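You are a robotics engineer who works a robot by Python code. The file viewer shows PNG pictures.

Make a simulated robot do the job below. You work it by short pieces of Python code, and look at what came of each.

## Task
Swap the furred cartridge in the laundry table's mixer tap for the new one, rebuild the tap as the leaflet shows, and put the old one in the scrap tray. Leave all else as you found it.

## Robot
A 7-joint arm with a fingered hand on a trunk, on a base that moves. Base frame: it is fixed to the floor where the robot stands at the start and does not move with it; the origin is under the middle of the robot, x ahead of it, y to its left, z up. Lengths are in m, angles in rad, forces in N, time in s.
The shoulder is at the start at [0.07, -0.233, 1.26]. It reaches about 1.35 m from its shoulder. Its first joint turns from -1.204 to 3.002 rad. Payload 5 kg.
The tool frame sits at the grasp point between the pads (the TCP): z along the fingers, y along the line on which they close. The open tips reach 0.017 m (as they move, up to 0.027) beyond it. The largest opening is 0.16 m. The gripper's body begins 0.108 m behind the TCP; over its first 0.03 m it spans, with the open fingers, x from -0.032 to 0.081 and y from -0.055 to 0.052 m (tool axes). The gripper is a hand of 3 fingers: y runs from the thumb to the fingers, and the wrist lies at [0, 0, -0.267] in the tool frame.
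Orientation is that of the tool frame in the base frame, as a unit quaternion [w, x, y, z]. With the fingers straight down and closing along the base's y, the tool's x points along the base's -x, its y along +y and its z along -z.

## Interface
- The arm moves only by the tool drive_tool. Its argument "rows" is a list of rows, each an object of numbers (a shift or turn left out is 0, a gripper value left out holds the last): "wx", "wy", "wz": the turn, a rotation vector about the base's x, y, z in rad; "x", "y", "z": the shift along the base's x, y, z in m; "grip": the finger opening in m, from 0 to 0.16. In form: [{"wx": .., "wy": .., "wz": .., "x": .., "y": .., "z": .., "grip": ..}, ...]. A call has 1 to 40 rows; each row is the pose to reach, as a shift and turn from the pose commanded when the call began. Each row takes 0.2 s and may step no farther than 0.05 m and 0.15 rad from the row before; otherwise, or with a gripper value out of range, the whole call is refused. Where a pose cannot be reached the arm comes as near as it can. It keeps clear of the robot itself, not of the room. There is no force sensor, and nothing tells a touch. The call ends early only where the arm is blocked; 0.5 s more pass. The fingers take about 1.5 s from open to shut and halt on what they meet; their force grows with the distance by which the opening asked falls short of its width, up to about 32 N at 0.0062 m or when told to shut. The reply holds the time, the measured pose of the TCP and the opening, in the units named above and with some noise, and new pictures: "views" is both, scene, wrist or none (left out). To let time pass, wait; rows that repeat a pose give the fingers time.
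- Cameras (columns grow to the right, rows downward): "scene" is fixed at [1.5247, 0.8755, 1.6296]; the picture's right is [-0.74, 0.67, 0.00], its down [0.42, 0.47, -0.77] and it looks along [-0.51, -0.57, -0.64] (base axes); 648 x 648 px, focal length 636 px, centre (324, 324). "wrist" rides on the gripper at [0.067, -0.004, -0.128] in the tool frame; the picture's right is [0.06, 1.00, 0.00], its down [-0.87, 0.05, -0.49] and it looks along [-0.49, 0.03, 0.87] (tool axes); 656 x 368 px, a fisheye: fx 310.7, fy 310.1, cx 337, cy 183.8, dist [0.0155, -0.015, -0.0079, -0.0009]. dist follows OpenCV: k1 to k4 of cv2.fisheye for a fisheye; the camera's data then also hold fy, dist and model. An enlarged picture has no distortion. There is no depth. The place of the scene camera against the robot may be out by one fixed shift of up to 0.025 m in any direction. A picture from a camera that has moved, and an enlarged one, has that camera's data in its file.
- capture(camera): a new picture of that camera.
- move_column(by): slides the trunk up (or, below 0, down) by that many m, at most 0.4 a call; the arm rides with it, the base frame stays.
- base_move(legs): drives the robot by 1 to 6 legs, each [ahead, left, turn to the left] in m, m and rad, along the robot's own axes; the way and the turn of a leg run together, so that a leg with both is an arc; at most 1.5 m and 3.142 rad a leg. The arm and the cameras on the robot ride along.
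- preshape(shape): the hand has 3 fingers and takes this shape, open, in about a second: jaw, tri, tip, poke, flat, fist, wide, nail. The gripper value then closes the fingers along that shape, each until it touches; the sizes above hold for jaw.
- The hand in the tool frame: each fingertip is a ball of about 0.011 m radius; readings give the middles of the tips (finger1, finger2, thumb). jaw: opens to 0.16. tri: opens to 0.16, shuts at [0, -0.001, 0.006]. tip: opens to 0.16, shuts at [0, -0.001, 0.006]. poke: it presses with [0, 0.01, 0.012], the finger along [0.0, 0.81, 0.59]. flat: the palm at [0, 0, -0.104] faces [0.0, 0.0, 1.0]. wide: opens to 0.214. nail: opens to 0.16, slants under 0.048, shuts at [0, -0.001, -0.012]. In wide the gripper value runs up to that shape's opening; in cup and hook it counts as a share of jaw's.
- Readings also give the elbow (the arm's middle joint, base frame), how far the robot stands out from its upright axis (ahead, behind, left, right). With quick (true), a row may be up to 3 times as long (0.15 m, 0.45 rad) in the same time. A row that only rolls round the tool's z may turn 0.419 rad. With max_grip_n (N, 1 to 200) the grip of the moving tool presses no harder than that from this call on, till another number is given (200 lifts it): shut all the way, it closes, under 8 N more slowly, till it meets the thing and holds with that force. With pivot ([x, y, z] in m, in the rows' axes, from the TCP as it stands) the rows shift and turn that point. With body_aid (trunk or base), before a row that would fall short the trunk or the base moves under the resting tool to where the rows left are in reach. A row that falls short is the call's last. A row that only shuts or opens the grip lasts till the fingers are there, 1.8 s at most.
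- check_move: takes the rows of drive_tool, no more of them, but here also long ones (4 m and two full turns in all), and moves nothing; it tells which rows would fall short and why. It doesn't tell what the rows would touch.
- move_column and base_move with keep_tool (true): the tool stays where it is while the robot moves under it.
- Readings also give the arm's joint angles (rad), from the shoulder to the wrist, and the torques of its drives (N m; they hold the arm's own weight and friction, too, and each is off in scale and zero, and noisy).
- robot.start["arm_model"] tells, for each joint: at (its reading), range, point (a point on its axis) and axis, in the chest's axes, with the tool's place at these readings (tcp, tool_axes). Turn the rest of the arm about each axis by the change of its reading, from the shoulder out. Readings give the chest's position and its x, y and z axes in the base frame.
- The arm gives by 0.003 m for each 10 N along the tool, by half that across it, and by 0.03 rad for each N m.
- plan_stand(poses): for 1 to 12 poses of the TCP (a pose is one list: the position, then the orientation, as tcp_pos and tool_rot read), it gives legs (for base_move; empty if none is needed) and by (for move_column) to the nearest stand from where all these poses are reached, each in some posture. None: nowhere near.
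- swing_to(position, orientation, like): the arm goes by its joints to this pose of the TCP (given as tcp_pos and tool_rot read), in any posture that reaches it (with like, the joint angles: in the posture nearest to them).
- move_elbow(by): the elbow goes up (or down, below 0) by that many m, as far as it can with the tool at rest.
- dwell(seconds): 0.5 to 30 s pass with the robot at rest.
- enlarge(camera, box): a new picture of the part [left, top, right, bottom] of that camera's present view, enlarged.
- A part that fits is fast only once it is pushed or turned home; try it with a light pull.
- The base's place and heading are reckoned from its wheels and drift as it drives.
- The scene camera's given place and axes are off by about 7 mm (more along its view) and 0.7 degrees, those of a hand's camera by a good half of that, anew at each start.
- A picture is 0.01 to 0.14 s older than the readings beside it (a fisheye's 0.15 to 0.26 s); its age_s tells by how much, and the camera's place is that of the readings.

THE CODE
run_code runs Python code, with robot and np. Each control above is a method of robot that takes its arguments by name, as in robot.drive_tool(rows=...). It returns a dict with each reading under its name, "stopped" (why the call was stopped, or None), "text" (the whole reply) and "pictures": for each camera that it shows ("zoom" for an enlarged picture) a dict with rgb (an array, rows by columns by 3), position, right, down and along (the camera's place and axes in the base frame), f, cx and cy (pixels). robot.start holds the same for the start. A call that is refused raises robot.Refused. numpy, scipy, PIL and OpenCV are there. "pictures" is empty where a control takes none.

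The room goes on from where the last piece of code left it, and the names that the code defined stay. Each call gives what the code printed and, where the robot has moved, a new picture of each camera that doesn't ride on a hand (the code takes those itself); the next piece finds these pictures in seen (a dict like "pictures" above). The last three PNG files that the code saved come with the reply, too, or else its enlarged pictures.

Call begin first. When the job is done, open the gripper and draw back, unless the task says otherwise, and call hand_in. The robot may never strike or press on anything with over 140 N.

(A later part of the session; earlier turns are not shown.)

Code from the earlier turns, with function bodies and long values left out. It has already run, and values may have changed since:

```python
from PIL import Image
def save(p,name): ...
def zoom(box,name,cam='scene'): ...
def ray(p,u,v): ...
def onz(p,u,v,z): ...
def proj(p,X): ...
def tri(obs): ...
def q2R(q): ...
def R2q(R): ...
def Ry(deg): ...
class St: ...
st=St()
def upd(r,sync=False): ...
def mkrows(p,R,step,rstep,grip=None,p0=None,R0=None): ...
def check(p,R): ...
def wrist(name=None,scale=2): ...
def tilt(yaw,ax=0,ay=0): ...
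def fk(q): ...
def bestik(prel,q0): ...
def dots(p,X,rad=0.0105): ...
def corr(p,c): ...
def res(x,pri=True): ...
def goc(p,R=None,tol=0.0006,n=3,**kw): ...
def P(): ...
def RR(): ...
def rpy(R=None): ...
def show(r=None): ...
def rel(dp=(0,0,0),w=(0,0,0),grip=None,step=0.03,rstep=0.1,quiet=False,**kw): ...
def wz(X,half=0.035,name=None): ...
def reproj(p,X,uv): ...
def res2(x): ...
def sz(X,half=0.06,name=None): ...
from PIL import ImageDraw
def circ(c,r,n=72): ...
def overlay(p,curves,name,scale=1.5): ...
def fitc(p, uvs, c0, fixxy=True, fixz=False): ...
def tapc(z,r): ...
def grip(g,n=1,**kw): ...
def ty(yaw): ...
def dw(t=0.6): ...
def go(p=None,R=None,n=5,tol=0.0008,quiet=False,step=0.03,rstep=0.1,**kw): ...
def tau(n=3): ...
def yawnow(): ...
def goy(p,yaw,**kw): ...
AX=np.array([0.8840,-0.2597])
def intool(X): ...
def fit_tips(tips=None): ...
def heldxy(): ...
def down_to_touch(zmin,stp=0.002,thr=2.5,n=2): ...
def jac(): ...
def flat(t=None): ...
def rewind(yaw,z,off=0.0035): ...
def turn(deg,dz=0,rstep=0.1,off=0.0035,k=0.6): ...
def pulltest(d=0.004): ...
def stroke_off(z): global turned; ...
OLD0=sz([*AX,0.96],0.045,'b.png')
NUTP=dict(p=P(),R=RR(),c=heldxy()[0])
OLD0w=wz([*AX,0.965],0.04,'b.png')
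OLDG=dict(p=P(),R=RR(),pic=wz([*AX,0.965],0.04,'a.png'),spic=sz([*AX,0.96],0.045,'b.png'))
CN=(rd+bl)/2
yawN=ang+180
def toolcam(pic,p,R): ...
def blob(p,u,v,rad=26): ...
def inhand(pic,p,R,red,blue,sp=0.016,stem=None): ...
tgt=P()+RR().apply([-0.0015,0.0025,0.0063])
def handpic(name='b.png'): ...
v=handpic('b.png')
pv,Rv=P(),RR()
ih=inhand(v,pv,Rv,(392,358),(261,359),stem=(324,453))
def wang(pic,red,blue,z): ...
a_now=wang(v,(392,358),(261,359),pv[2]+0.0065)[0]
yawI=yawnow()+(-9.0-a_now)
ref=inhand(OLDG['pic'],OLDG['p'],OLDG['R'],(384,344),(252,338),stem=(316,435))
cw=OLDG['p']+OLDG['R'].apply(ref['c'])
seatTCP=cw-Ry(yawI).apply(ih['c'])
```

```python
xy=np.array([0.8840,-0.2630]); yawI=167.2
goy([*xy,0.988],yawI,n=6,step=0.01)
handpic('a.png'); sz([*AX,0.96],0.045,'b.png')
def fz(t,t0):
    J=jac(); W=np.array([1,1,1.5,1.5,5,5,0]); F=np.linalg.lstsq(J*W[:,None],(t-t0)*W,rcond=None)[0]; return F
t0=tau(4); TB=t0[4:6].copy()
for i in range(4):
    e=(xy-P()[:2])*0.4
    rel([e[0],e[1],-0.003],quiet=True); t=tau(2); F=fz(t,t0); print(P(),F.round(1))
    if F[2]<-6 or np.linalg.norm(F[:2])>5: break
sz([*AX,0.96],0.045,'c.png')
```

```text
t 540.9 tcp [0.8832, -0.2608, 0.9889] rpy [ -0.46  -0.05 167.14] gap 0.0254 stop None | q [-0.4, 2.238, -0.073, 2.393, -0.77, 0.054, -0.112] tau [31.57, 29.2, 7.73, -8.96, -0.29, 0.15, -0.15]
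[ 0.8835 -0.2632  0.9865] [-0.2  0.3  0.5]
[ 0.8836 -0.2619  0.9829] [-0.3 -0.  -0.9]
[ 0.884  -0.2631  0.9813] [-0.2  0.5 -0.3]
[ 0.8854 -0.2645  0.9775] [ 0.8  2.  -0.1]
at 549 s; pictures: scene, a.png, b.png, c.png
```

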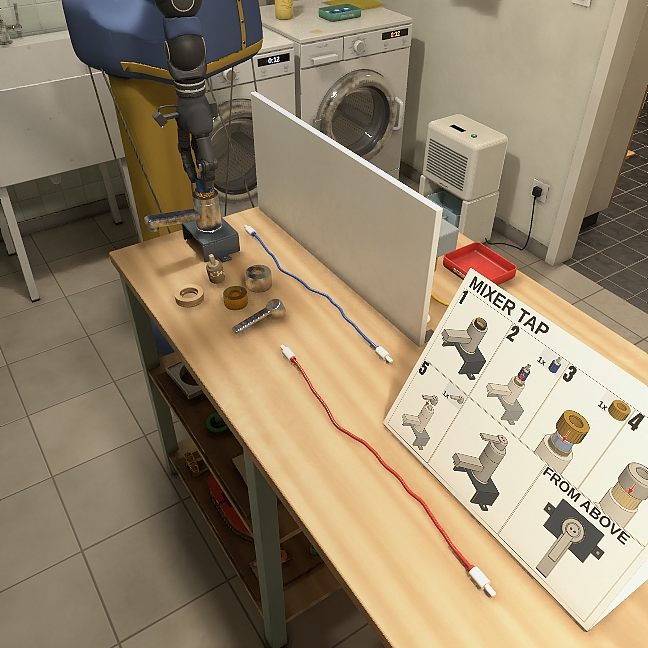

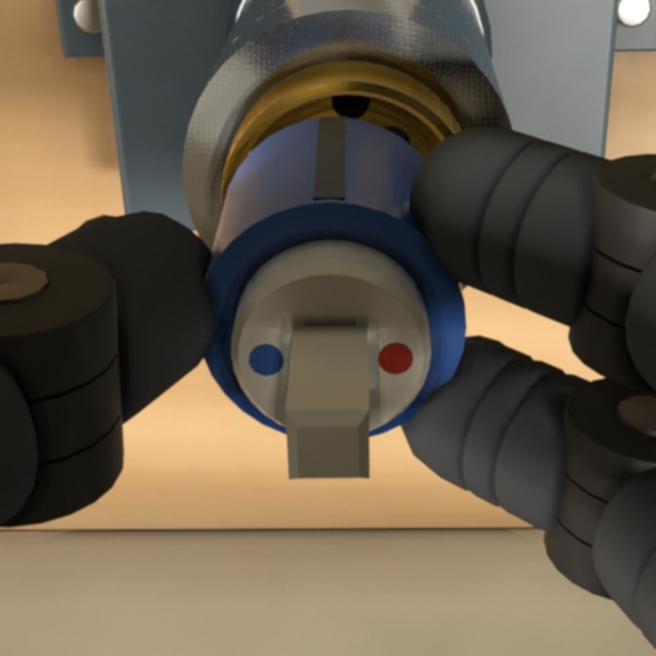

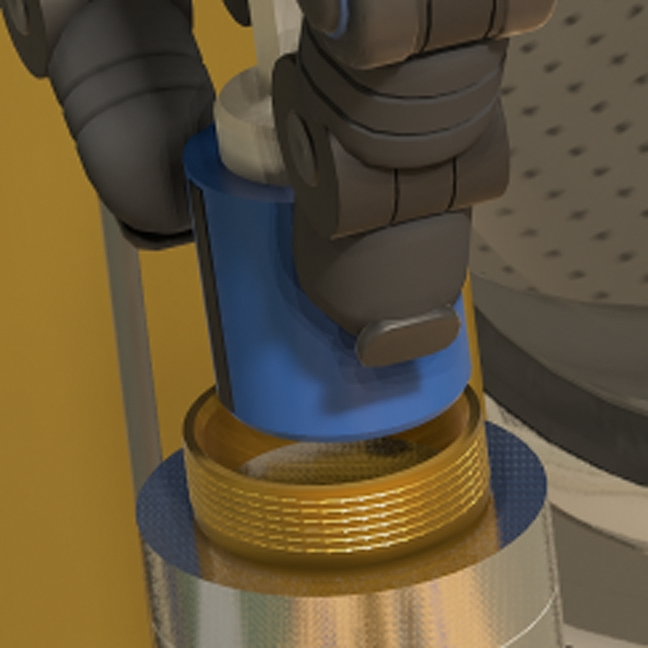

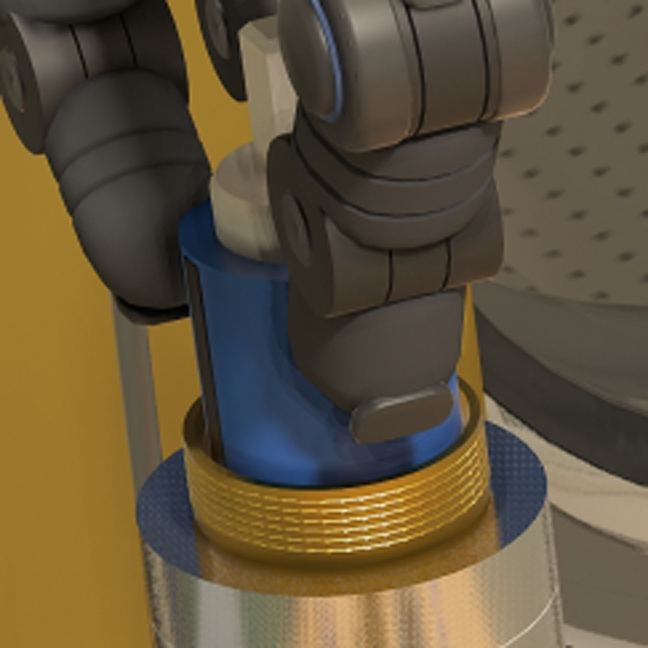

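```python
for i in range(10):
    e=(xy-P()[:2])*0.3-0.4*F[:2]/6700*(np.linalg.norm(F[:2])>2)
    rel([e[0],e[1],-0.0025],quiet=True); t=tau(2); F=fz(t,t0); print(P(),F.round(1),st.last['fingertips'])
    if F[2]<-6 or np.linalg.norm(F[:2])>6 or P()[2]<0.959: break
handpic('a.png'); sz([*AX,0.96],0.045,'c.png')
```

```text
[ 0.8849 -0.2637  0.9756] [-0.2  0.1 -1.9] [[0.0151, 0.0147, 0.0059], [-0.0144, 0.0158, 0.0061], [-0.0004, -0.0312, 0.0049]]
[ 0.8847 -0.262   0.9727] [-0.5  1.5 -0.8] [[0.0151, 0.0147, 0.0059], [-0.0144, 0.0158, 0.0061], [-0.0004, -0.0312, 0.0049]]
[ 0.8834 -0.2635  0.9699] [-0.6  0.3  0.9] [[0.0151, 0.0147, 0.0059], [-0.0144, 0.0158, 0.0061], [-0.0004, -0.0312, 0.0049]]
[ 0.8832 -0.2624  0.9679] [-1.   1.7 -1. ] [[0.0151, 0.0147, 0.0059], [-0.0144, 0.0158, 0.0061], [-0.0004, -0.0312, 0.0049]]
[ 0.8841 -0.2641  0.9656] [-0.7  1.6 -1.4] [[0.0151, 0.0147, 0.0059], [-0.0144, 0.0158, 0.0061], [0.0003, -0.0298, 0.0054]]
[ 0.8838 -0.2632  0.9652] [-1.8  1.6 -6.3] [[0.0151, 0.0147, 0.0059], [-0.0144, 0.0158, 0.0061], [0.0003, -0.0298, 0.0054]]
at 558 s; pictures: scene, a.png, c.png
```

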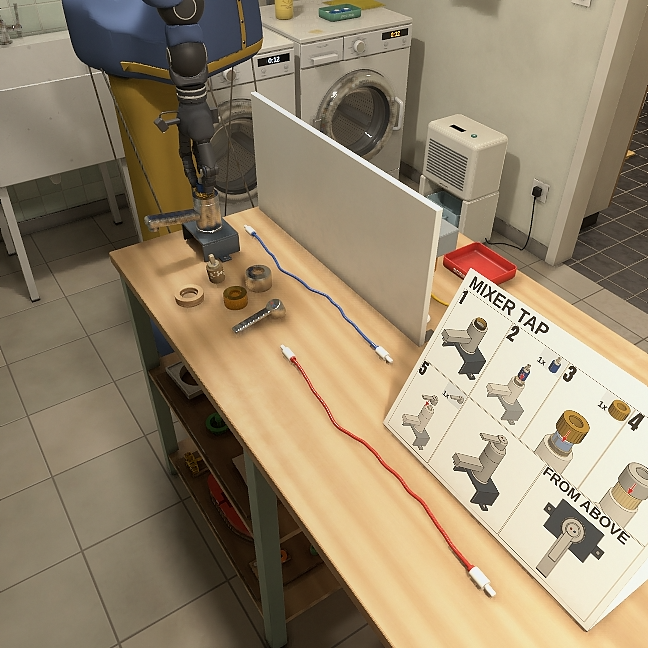

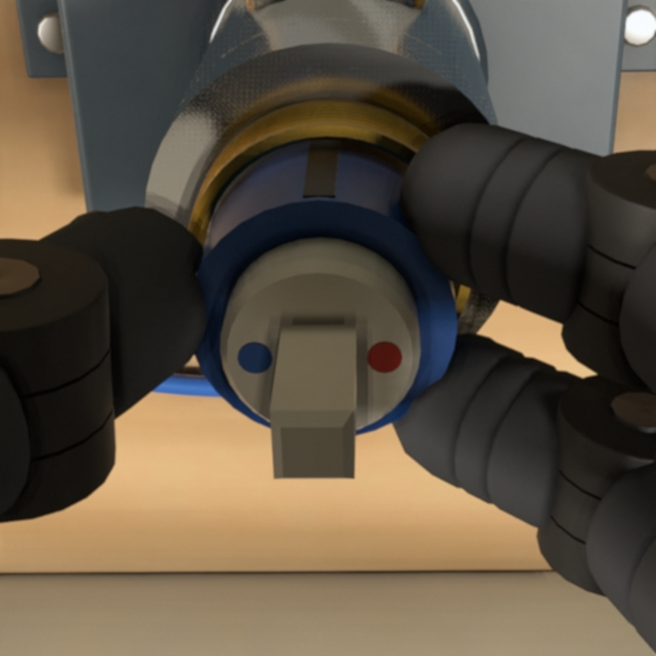

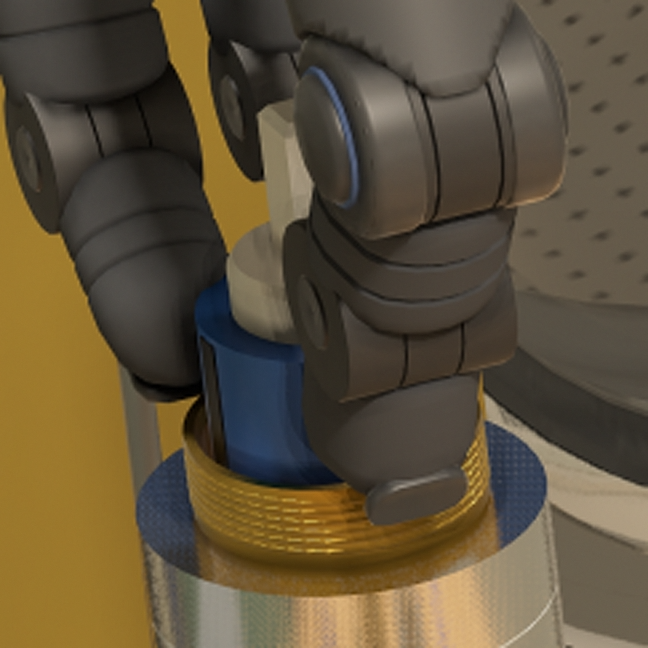

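```python
def stat(tag=''):
    global F
    t=tau(2); F=fz(t,t0); print(tag,P(),'yaw %.1f'%yawnow(),F.round(1),'t7 %.2f'%t[6]); return F
rel([0.0009,-0.0008,0],quiet=True); stat()
for a in (3,-6,3):
    if P()[2]<0.9632: break
    rel([0,0,0],[0,0,np.radians(a)],rstep=0.03,quiet=True,pivot=[float(x) for x in np.r_[-0.004*ty(yawnow()),0]]); stat()
handpic('a.png'); sz([*AX,0.96],0.045,'c.png')
```

```text
[ 0.884  -0.2632  0.9651] yaw 167.1 [ 1.7  1.5 -6.7] t7 -0.21
 [ 0.8842 -0.263   0.9653] yaw 170.1 [ 2.4 -0.2 -9.1] t7 -0.24
 [ 0.8849 -0.263   0.9645] yaw 164.4 [-1.9  1.4 -9.1] t7 -0.17
 [ 0.8845 -0.2638  0.9657] yaw 167.0 [ 0.1  0.3 -8.1] t7 -0.28
at 565 s; pictures: scene, a.png, c.png
```

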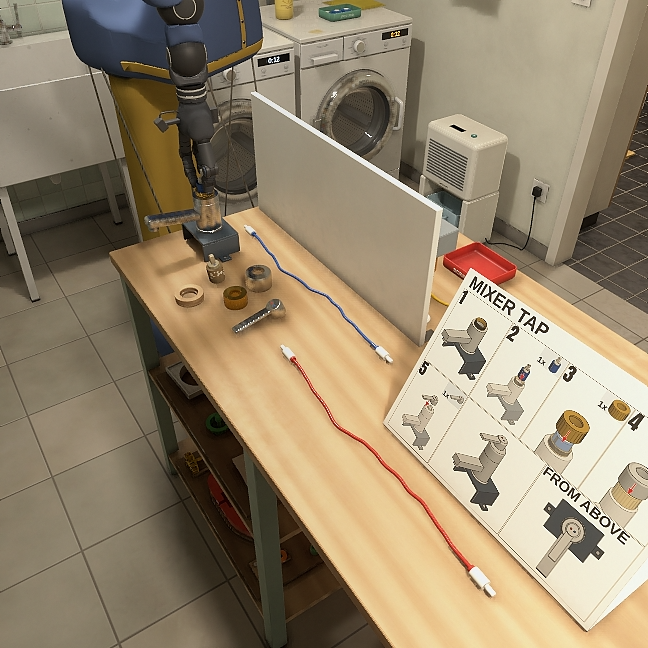

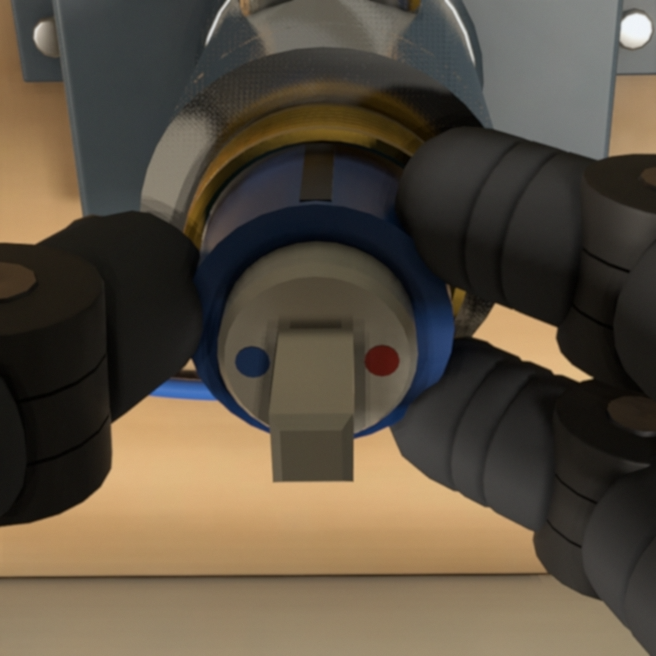

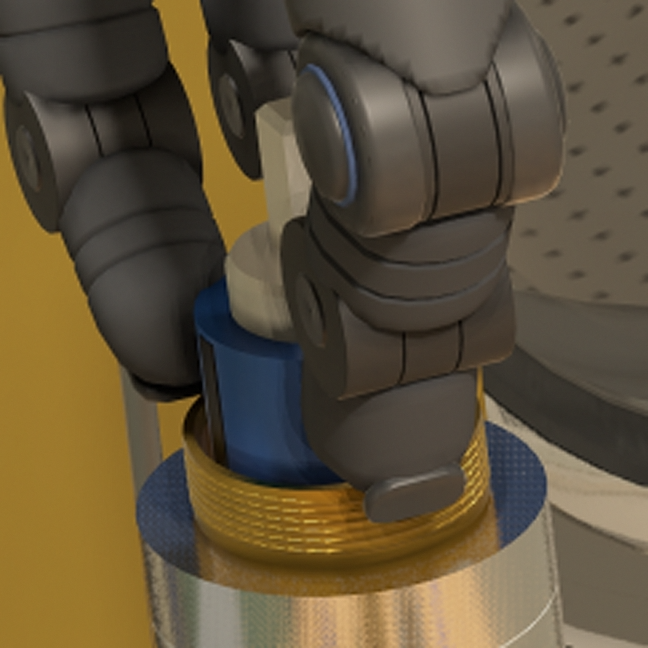

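```python
v=handpic('a.png')
def big(p,box,name,s=4,gain=2.0,curves=()):
    im=Image.fromarray(np.clip(p['rgb'].astype(float)*gain,0,255).astype(np.uint8)).crop(box); im=im.resize((im.width*s,im.height*s),Image.BICUBIC); d=ImageDraw.Draw(im)
    cols=['lime','magenta','cyan','yellow','red','white']
    for i,c in enumerate(curves):
        uv=(proj(p,c)-np.array(box[:2]))*s
        if len(uv)==1: u,v_=uv[0]; d.line([u-6,v_,u+6,v_],fill=cols[i%6]); d.line([u,v_-6,u,v_+6],fill=cols[i%6])
        else: d.line([tuple(x) for x in uv],fill=cols[i%6],width=1)
    im.save(name)
AX=np.array([0.8842,-0.2595])
cv=lambda dz:[circ([*AX,0.935],0.0285),circ([*AX,0.946],0.0207),circ([*AX,0.960+dz],0.0175),circ([*AX,0.968+dz],0.012)]
big(OLDG['pic'],(110,20,530,490),'a.png',2,2.0,cv(0)); big(v,(110,20,530,490),'b.png',2,2.0,cv(0.004))
print(wang(v,(382,360),(252,361),0.9727))
```

```text
(np.float64(-8.705245286542208), array([ 0.8838, -0.2586,  0.9727]), np.float64(0.01609543794009838))
at 565 s; pictures: a.png, b.png
```

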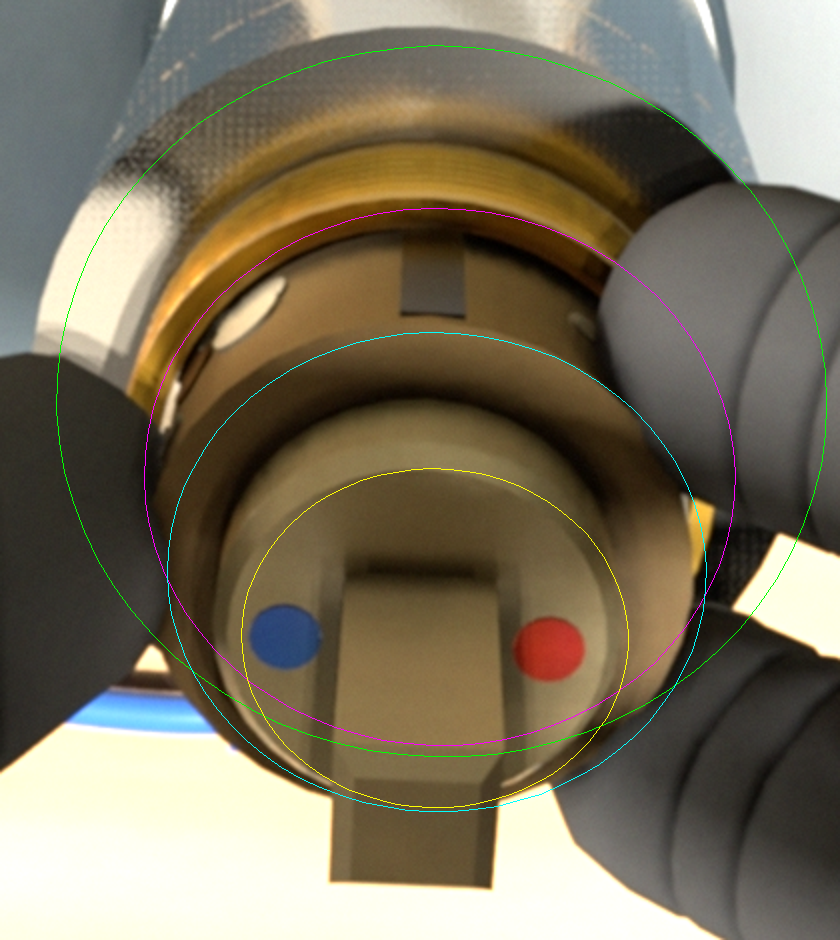

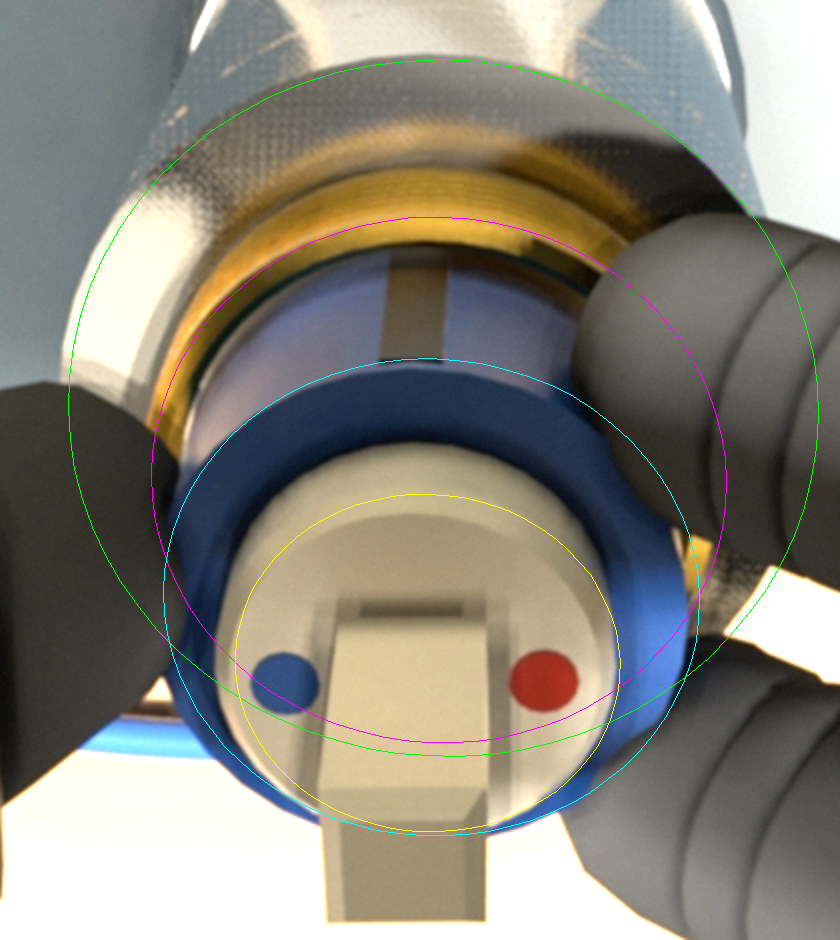

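```python
rel([0,0,0.004],quiet=True); stat('up')
rel([0.0003,-0.0012,0],quiet=True); stat('shift')
for i in range(5):
    rel([0,0,-0.0015],quiet=True); stat('down')
    if F[2]<-6: break
v=handpic('a.png'); big(v,(110,20,530,490),'b.png',2,2.0,cv(P()[2]-0.9615)); sz([*AX,0.96],0.045,'c.png')
```

```text
up [ 0.8846 -0.2638  0.9666] yaw 167.0 [-0.5  0.  -0.3] t7 -0.30
shift [ 0.8844 -0.2647  0.9671] yaw 167.0 [-0.9 -2.1 -0.5] t7 -0.12
down [ 0.8845 -0.2645  0.9643] yaw 167.0 [-0.3  0.3 -1.8] t7 -0.26
down [ 0.8853 -0.2641  0.9625] yaw 167.0 [ 0.6 -0.9  1.1] t7 -0.14
down [ 0.8841 -0.2654  0.9623] yaw 167.0 [-0.1 -1.8  1.2] t7 -0.27
down [ 0.8839 -0.2655  0.9618] yaw 167.0 [-2.  -1.8 -4.4] t7 -0.17
down [ 0.8847 -0.2645  0.9601] yaw 167.0 [-0.5 -2.8 -8.1] t7 -0.18
at 575 s; pictures: scene, a.png, b.png, c.png
```

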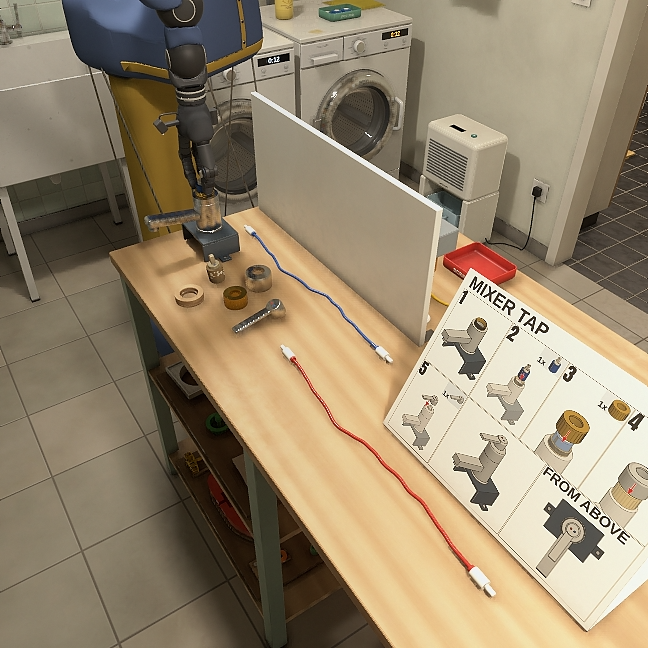

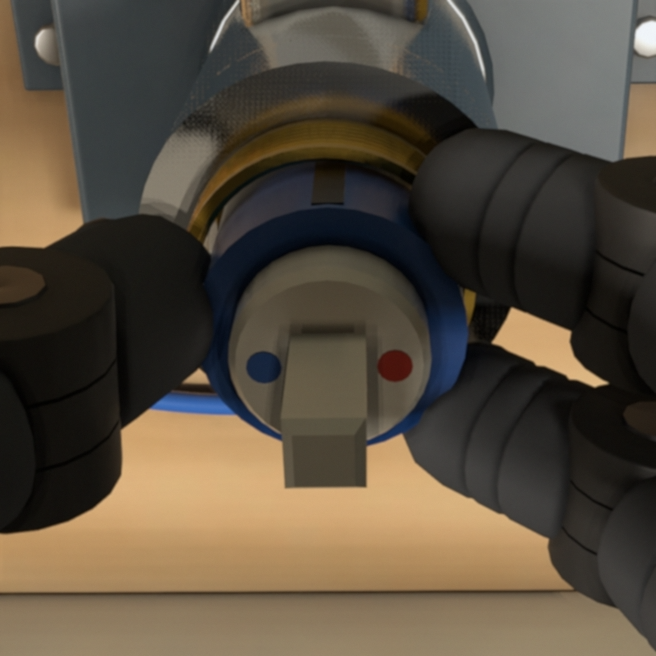

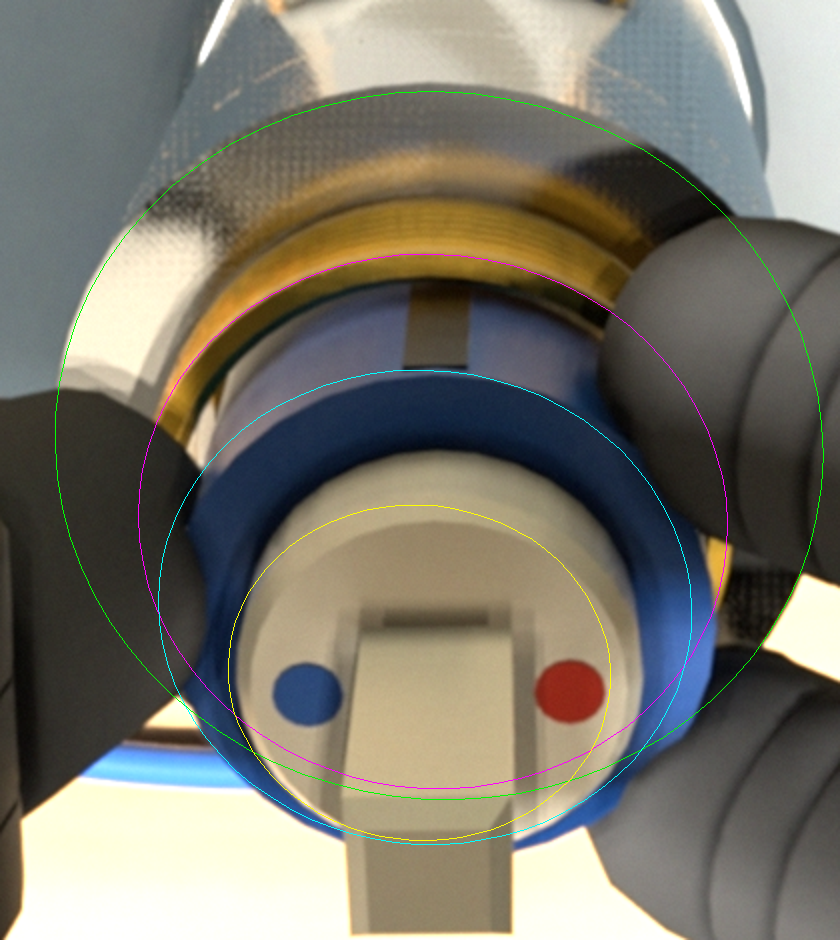

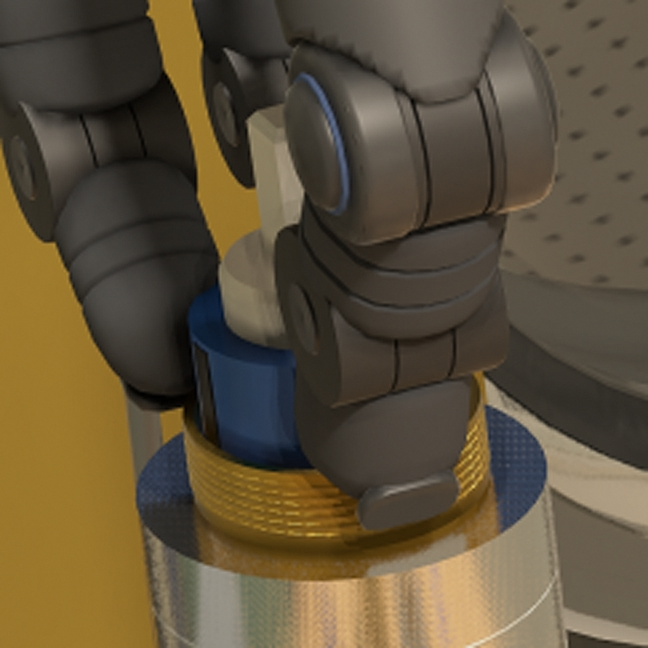

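```python
rel([-0.0002,0.0006,0.001],quiet=True); stat()
grip(0.036,2); grip(0.056,1)
rel([0,0,0.08],step=0.012)
def tapz(name): return sz([0.8840,-0.2597,0.96],0.045,name)
NEW0=tapz('a.png'); print(NEW0['cx'],NEW0['cy'],OLD0['cx'],OLD0['cy'])
Image.fromarray(((NEW0['rgb'].astype(int)+OLD0['rgb'])//2).astype(np.uint8)).save('b.png')
v=wz([*AX,0.965],0.04,'c.png')
```

```text
[ 0.8846 -0.2645  0.9602] yaw 167.0 [-2.3 -1.3 -5.2] t7 -0.18
grip 0.036 gap 0.0362 tips [[0.0149, 0.0278, 0.0074], [-0.0158, 0.0274, 0.0058], [-0.0007, -0.0318, 0.0056]] tcp [0.8833, -0.2642, 0.9585] None
grip 0.056 gap 0.0569 tips [[0.0157, 0.0377, 0.0069], [-0.015, 0.0385, 0.0061], [0.0004, -0.0417, 0.0044]] tcp [0.8847, -0.2657, 0.9602] None
t 581.0 tcp [0.8835, -0.2641, 1.0399] rpy [ -0.34  -0.04 167.14] gap 0.0568 stop None | q [-0.271, 2.278, -0.101, 2.414, -0.794, 0.154, -0.103] tau [27.25, 28.73, 6.15, -8.82, -0.1, 0.26, -0.2]
2244.0 2580.0 2244.0 2580.0
at 581 s; pictures: scene, a.png, b.png, c.png
```

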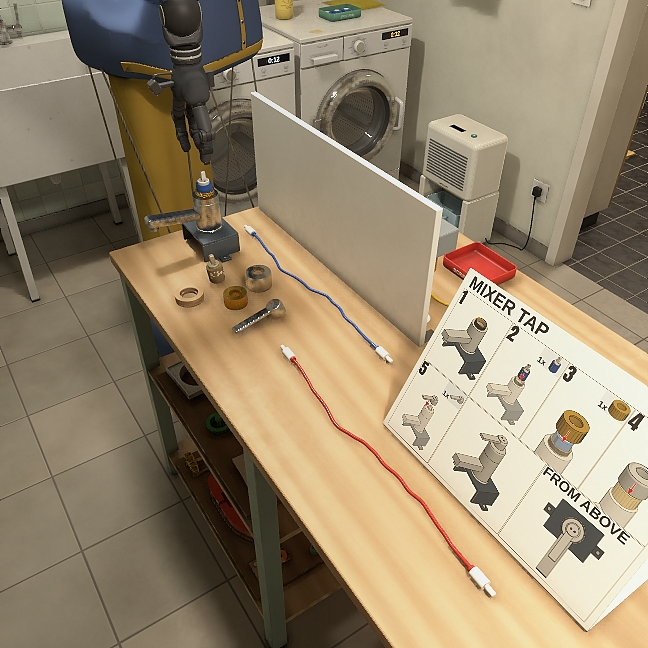

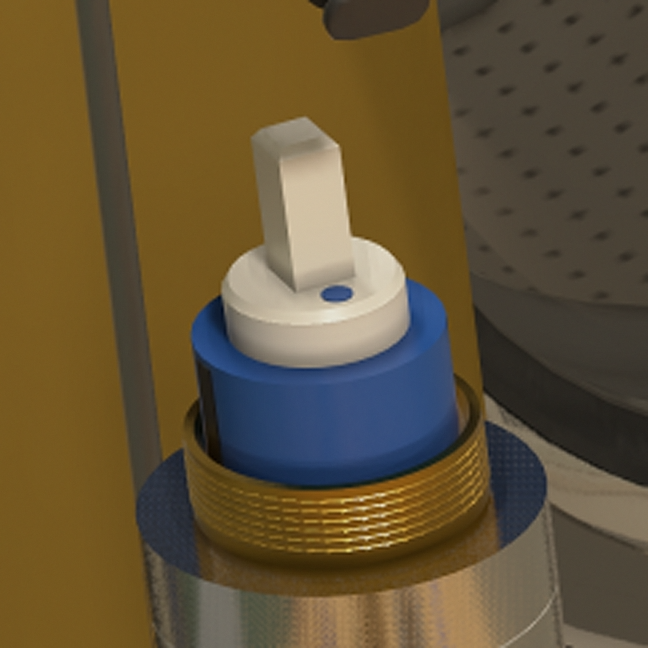

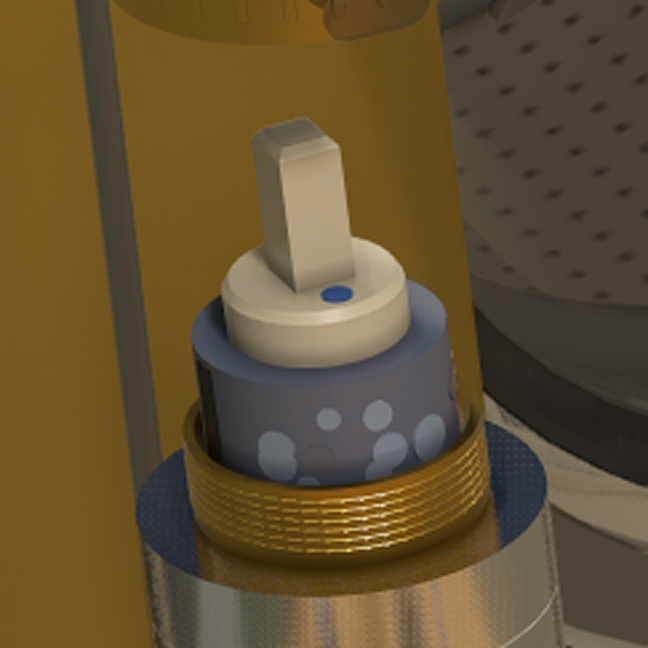

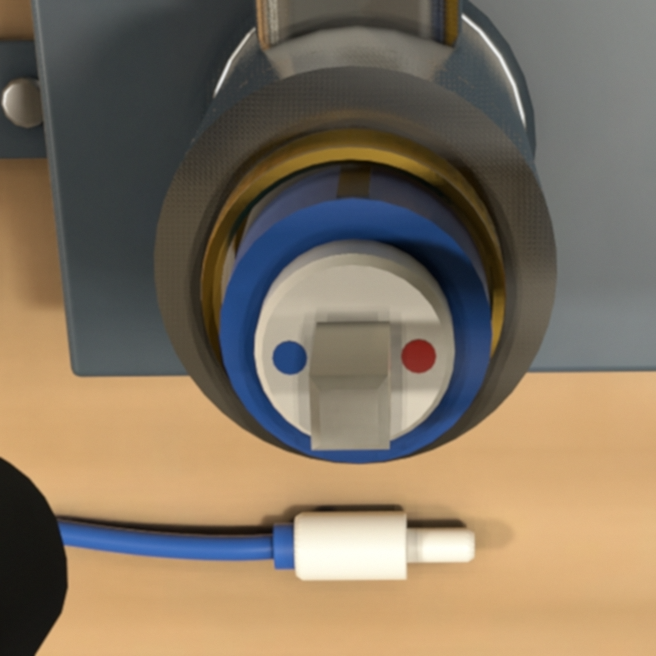

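```python
c,e=fitc(NUTP['pic'],[(213,325),(521,328),(370,179),(368,472)],np.r_[NUTP['c'][:2],0.8265],fixxy=False,fixz=True); print(c,e,NUTP['c'])
NC=c[:2]; xy=NC+0.004*ty(171)
grip(0.064,1)
goy([*xy,1.03],171,n=0,quiet=True)
goy([*xy,0.87],171,n=3)
v=wz([*NC,0.827],0.05,'a.png')
overlay(v,[circ([*NC,0.8265],0.024)],'a.png',1)
```

```text
[ 0.9747 -0.0396  0.8265  0.0247] [-0.     -0.0001  0.0001  0.    ] [ 0.9736 -0.0345  0.8156]
grip 0.064 gap 0.0639 tips [[0.015, 0.0415, 0.0057], [-0.015, 0.0421, 0.0062], [-0.0001, -0.0434, 0.0045]] tcp [0.8836, -0.2641, 1.0398] None
t 586.5 tcp [0.9735, -0.0435, 0.8704] rpy [  0.32   0.26 170.83] gap 0.0643 stop None | q [-0.85, 2.267, 0.065, 1.803, -0.614, 0.244, -0.435] tau [50.91, 22.46, 7.37, -9.59, -0.04, 0.06, -0.26]
at 587 s; pictures: scene, a.png
```

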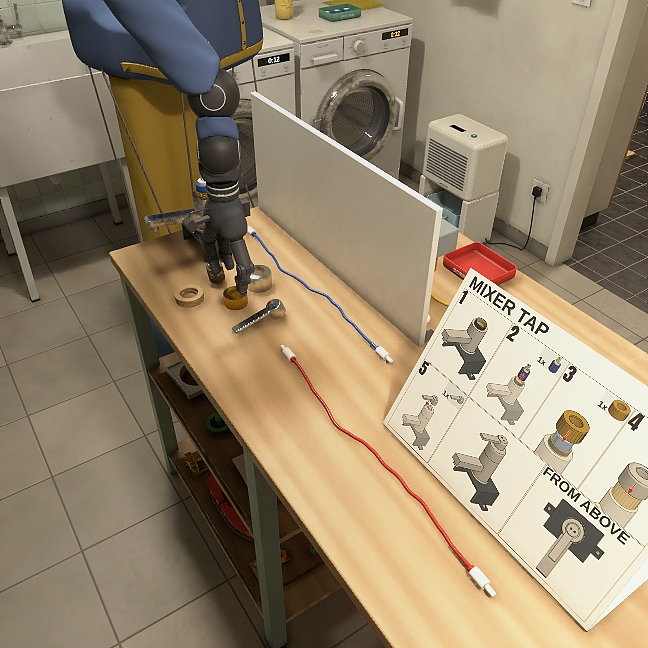

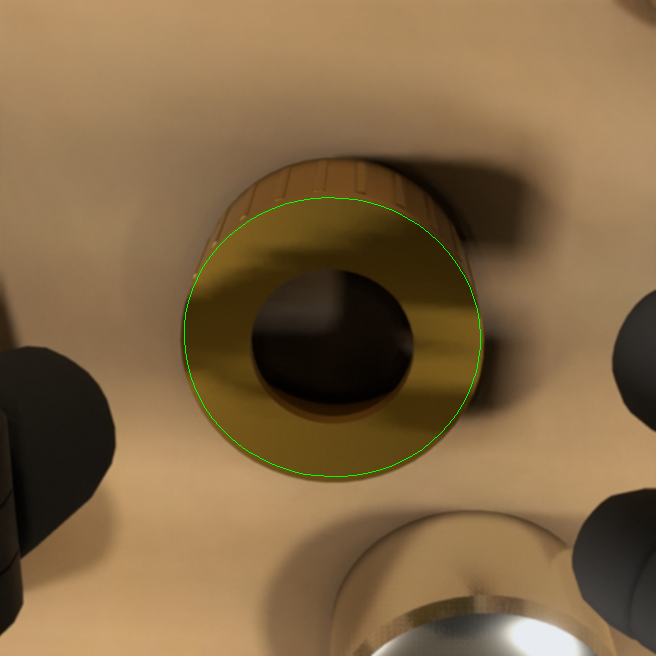

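```python
goy([*xy,0.8212],171,n=6,step=0.012)
grip(0.0,2,max_grip_n=6); grip(0.0,2,max_grip_n=18); print(heldxy(),flat())
rel([0,0,0.03],step=0.008,quiet=True); rel([0,0,0.17],step=0.03,quiet=True)
goy([*(AX+0.004*ty(300)),1.03],300,n=3)
v=wz(P()+[0,0,0.004],0.04,'a.png'); pv,Rv=P(),RR(); sz([*AX,0.99],0.06,'b.png')
```

```text
t 589.6 tcp [0.974, -0.0432, 0.8212] rpy [ -0.01   0.11 170.82] gap 0.0643 stop None | q [-0.958, 2.262, 0.099, 1.765, -0.564, 0.206, -0.435] tau [51.62, 20.02, 8.01, -9.82, 0.08, -0.09, -0.2]
grip 0.0 gap 0.0409 tips [[0.015, 0.0237, 0.0059], [-0.0149, 0.0247, 0.0058], [-0.0004, -0.0389, 0.005]] tcp [0.9738, -0.0428, 0.8214] None
grip 0.0 gap 0.0402 tips [[0.015, 0.0237, 0.0059], [-0.0155, 0.0243, 0.0059], [-0.0001, -0.0379, 0.0039]] tcp [0.9739, -0.0428, 0.8212] None
(array([ 0.9739, -0.0377,  0.816 ]), np.float64(0.021835630114330925)) [-0.094  0.301]
t 601.0 tcp [0.8874, -0.2568, 1.03] rpy [  0.16  -0.04 -60.  ] gap 0.0385 stop None | q [-0.3, 2.314, -0.127, 2.393, -0.735, 0.155, -2.433] tau [30.87, 28.83, 7.51, -8.57, -0.23, 0.21, -0.1]
at 601 s; pictures: scene, a.png, b.png
```

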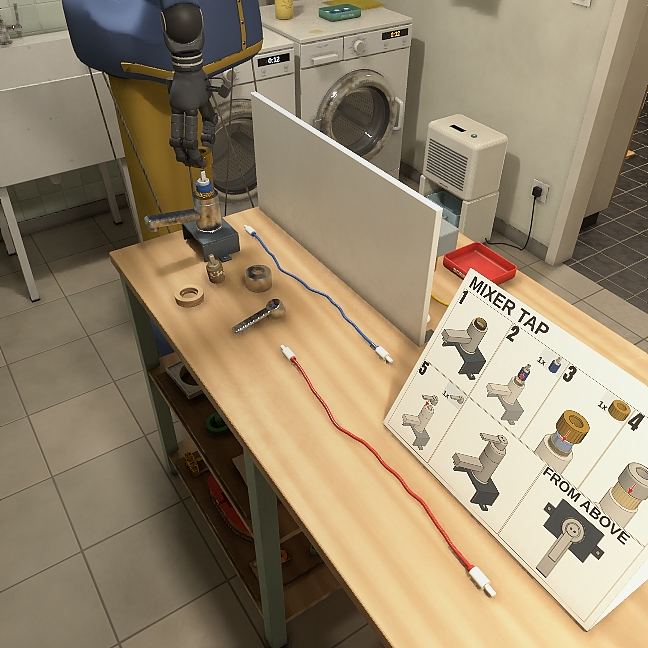

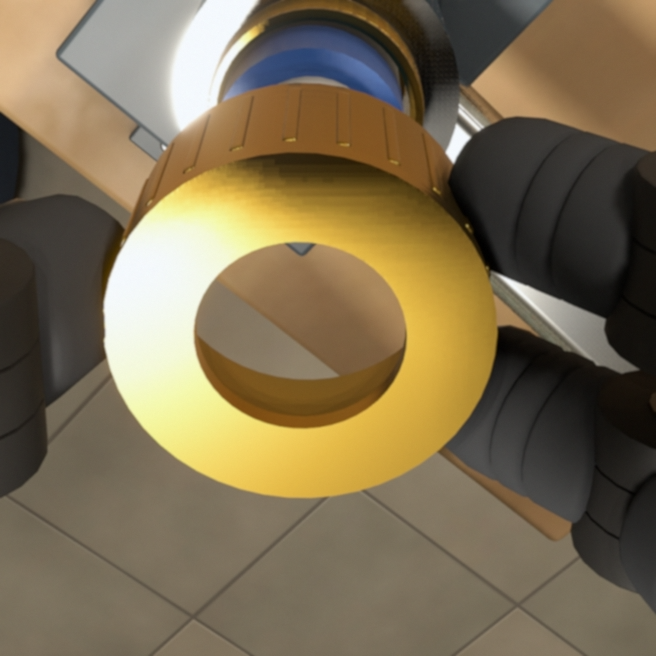

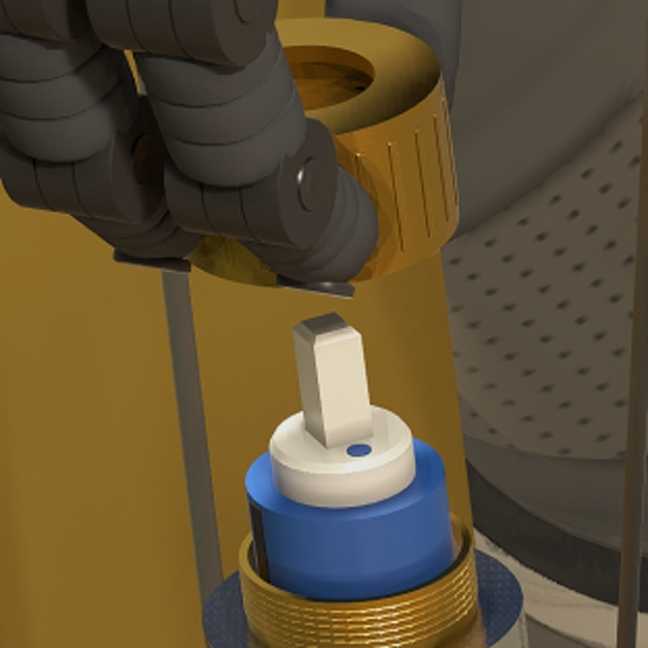

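```python
q=toolcam(v,pv,Rv)
c,e=fitc(q,[(104,318),(497,332),(305,154),(300,498)],np.array([0,-0.004,-0.0053]),fixxy=False,fixz=True); print(c,e)
c2,e=fitc(q,[(195,330),(407,335),(303,242),(300,428)],np.array([0,-0.004,-0.0053]),fixxy=False,fixz=True); print(c2,e)
nin=np.r_[(c[:2]+c2[:2])/2,0]
xy=AX-Ry(300).apply(nin)[:2]; print(xy)
goy([*xy,0.99],300,n=4,step=0.01)
t0=tau(4); TB=t0[4:6].copy()
for i in range(6):
    e=(xy-P()[:2])*0.4
    rel([e[0],e[1],-0.003],quiet=True); stat()
    if F[2]<-5 or np.linalg.norm(F[:2])>5: break
v=wz([*AX,0.97],0.04,'a.png'); tapz('b.png')
overlay(v,[circ([*AX,0.935],0.0285),circ([*AX,0.968],0.012),circ([*(P()+RR().apply(nin))[:2],P()[2]+0.0053],c2[3]),np.array([[*AX,0.989]])],'a.png')
```

```text
[-0.0004 -0.0038 -0.0053  0.0246] [ 0.0001  0.0001 -0.0001 -0.0001]
[-0.0003 -0.0038 -0.0053  0.0133] [ 0.  0. -0. -0.]
[ 0.8873 -0.2573]
t 604.6 tcp [0.8869, -0.2573, 0.9914] rpy [ -0.1   -0.06 -59.9 ] gap 0.0385 stop None | q [-0.396, 2.286, -0.112, 2.381, -0.71, 0.08, -2.438] tau [32.47, 28.22, 7.02, -8.6, -0.2, 0.14, -0.15]
 [ 0.8865 -0.259   0.9861] yaw 300.1 [-0.1 -0.1  1.3] t7 -0.18
 [ 0.8878 -0.2563  0.9845] yaw 300.1 [-0.4 -0.1  2.8] t7 -0.29
 [ 0.8876 -0.2587  0.9812] yaw 300.1 [-0.1 -0.1  1.8] t7 -0.29
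 [ 0.8877 -0.2566  0.9777] yaw 300.1 [-0.3 -0.3  1. ] t7 -0.24
 [ 0.887  -0.2571  0.975 ] yaw 300.1 [-0.4 -0.4  0.1] t7 -0.26
 [ 0.8867 -0.2584  0.9733] yaw 300.1 [-0.7 -0.7  3.2] t7 -0.27
at 616 s; pictures: scene, b.png, a.png
```

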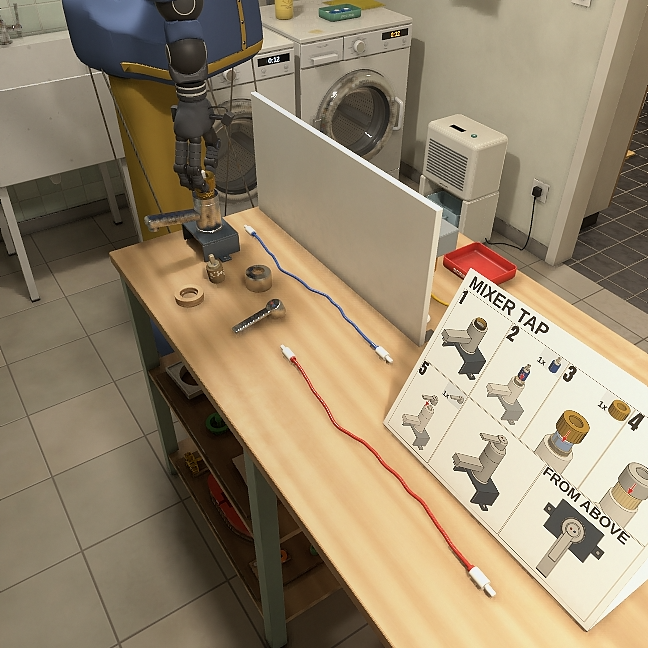

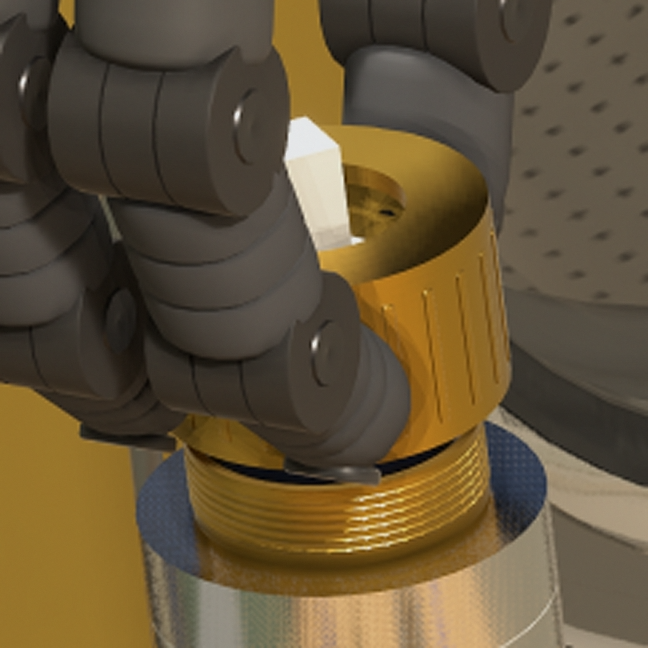

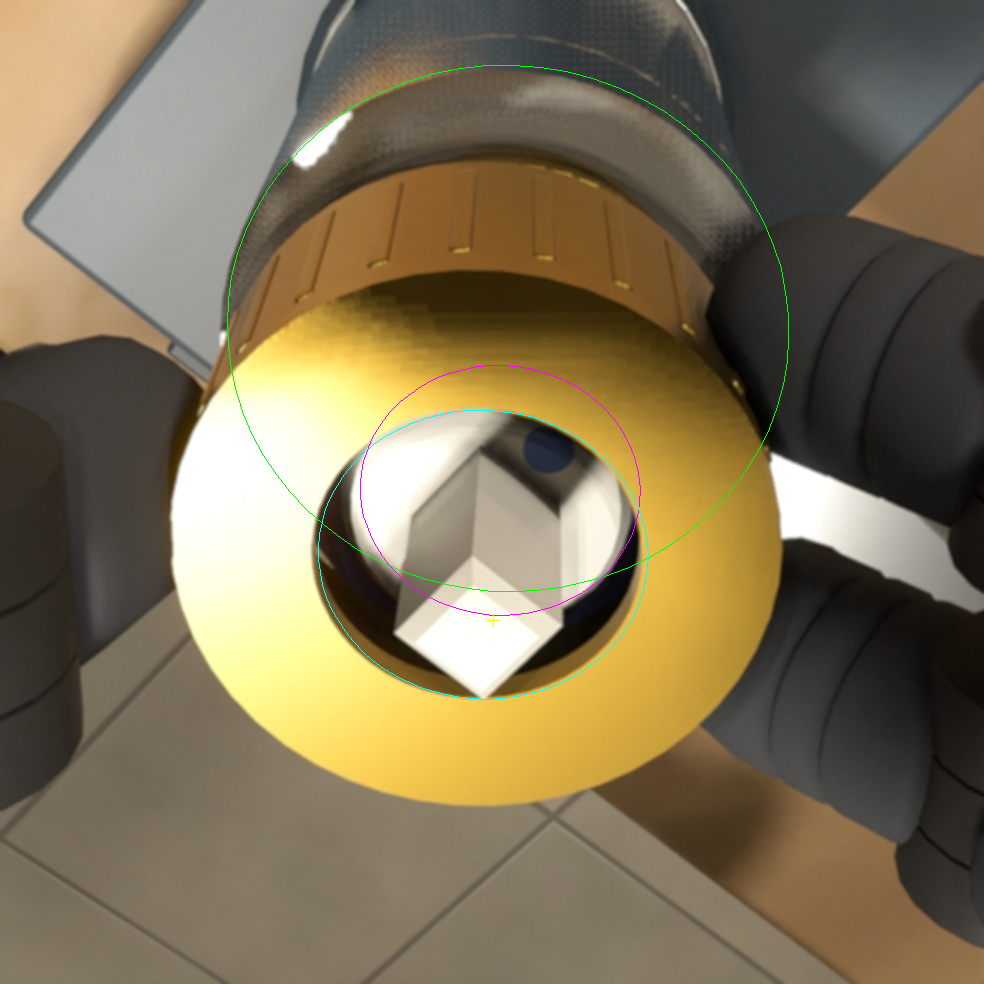

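```python
t0=tau(4); TB=t0[4:6].copy()
for i in range(10):
    e=(xy-P()[:2])*0.3-0.4*F[:2]/6700*(np.linalg.norm(F[:2])>2)
    rel([e[0],e[1],-0.002],quiet=True); stat()
    if F[2]<-5 or np.linalg.norm(F[:2])>6: break
v=wz([*AX,0.97],0.04,'a.png'); tapz('b.png')
```

```text
[ 0.8865 -0.2568  0.9703] yaw 300.1 [ 0.  -0.1  0.2] t7 -0.25
 [ 0.8866 -0.2568  0.9683] yaw 300.1 [-0.3 -0.3  1. ] t7 -0.27
 [ 0.8882 -0.2571  0.9668] yaw 300.1 [-0.1 -0.3  1.3] t7 -0.26
 [ 0.8872 -0.2574  0.9653] yaw 300.1 [-3.3 -0.1 -1. ] t7 -0.18
 [ 0.887  -0.2579  0.9624] yaw 300.1 [-1.7  2.6 -0.4] t7 -0.27
 [ 0.8869 -0.258   0.9621] yaw 299.9 [-3.2  1.  -6.4] t7 -0.23
at 627 s; pictures: scene, a.png, b.png
```

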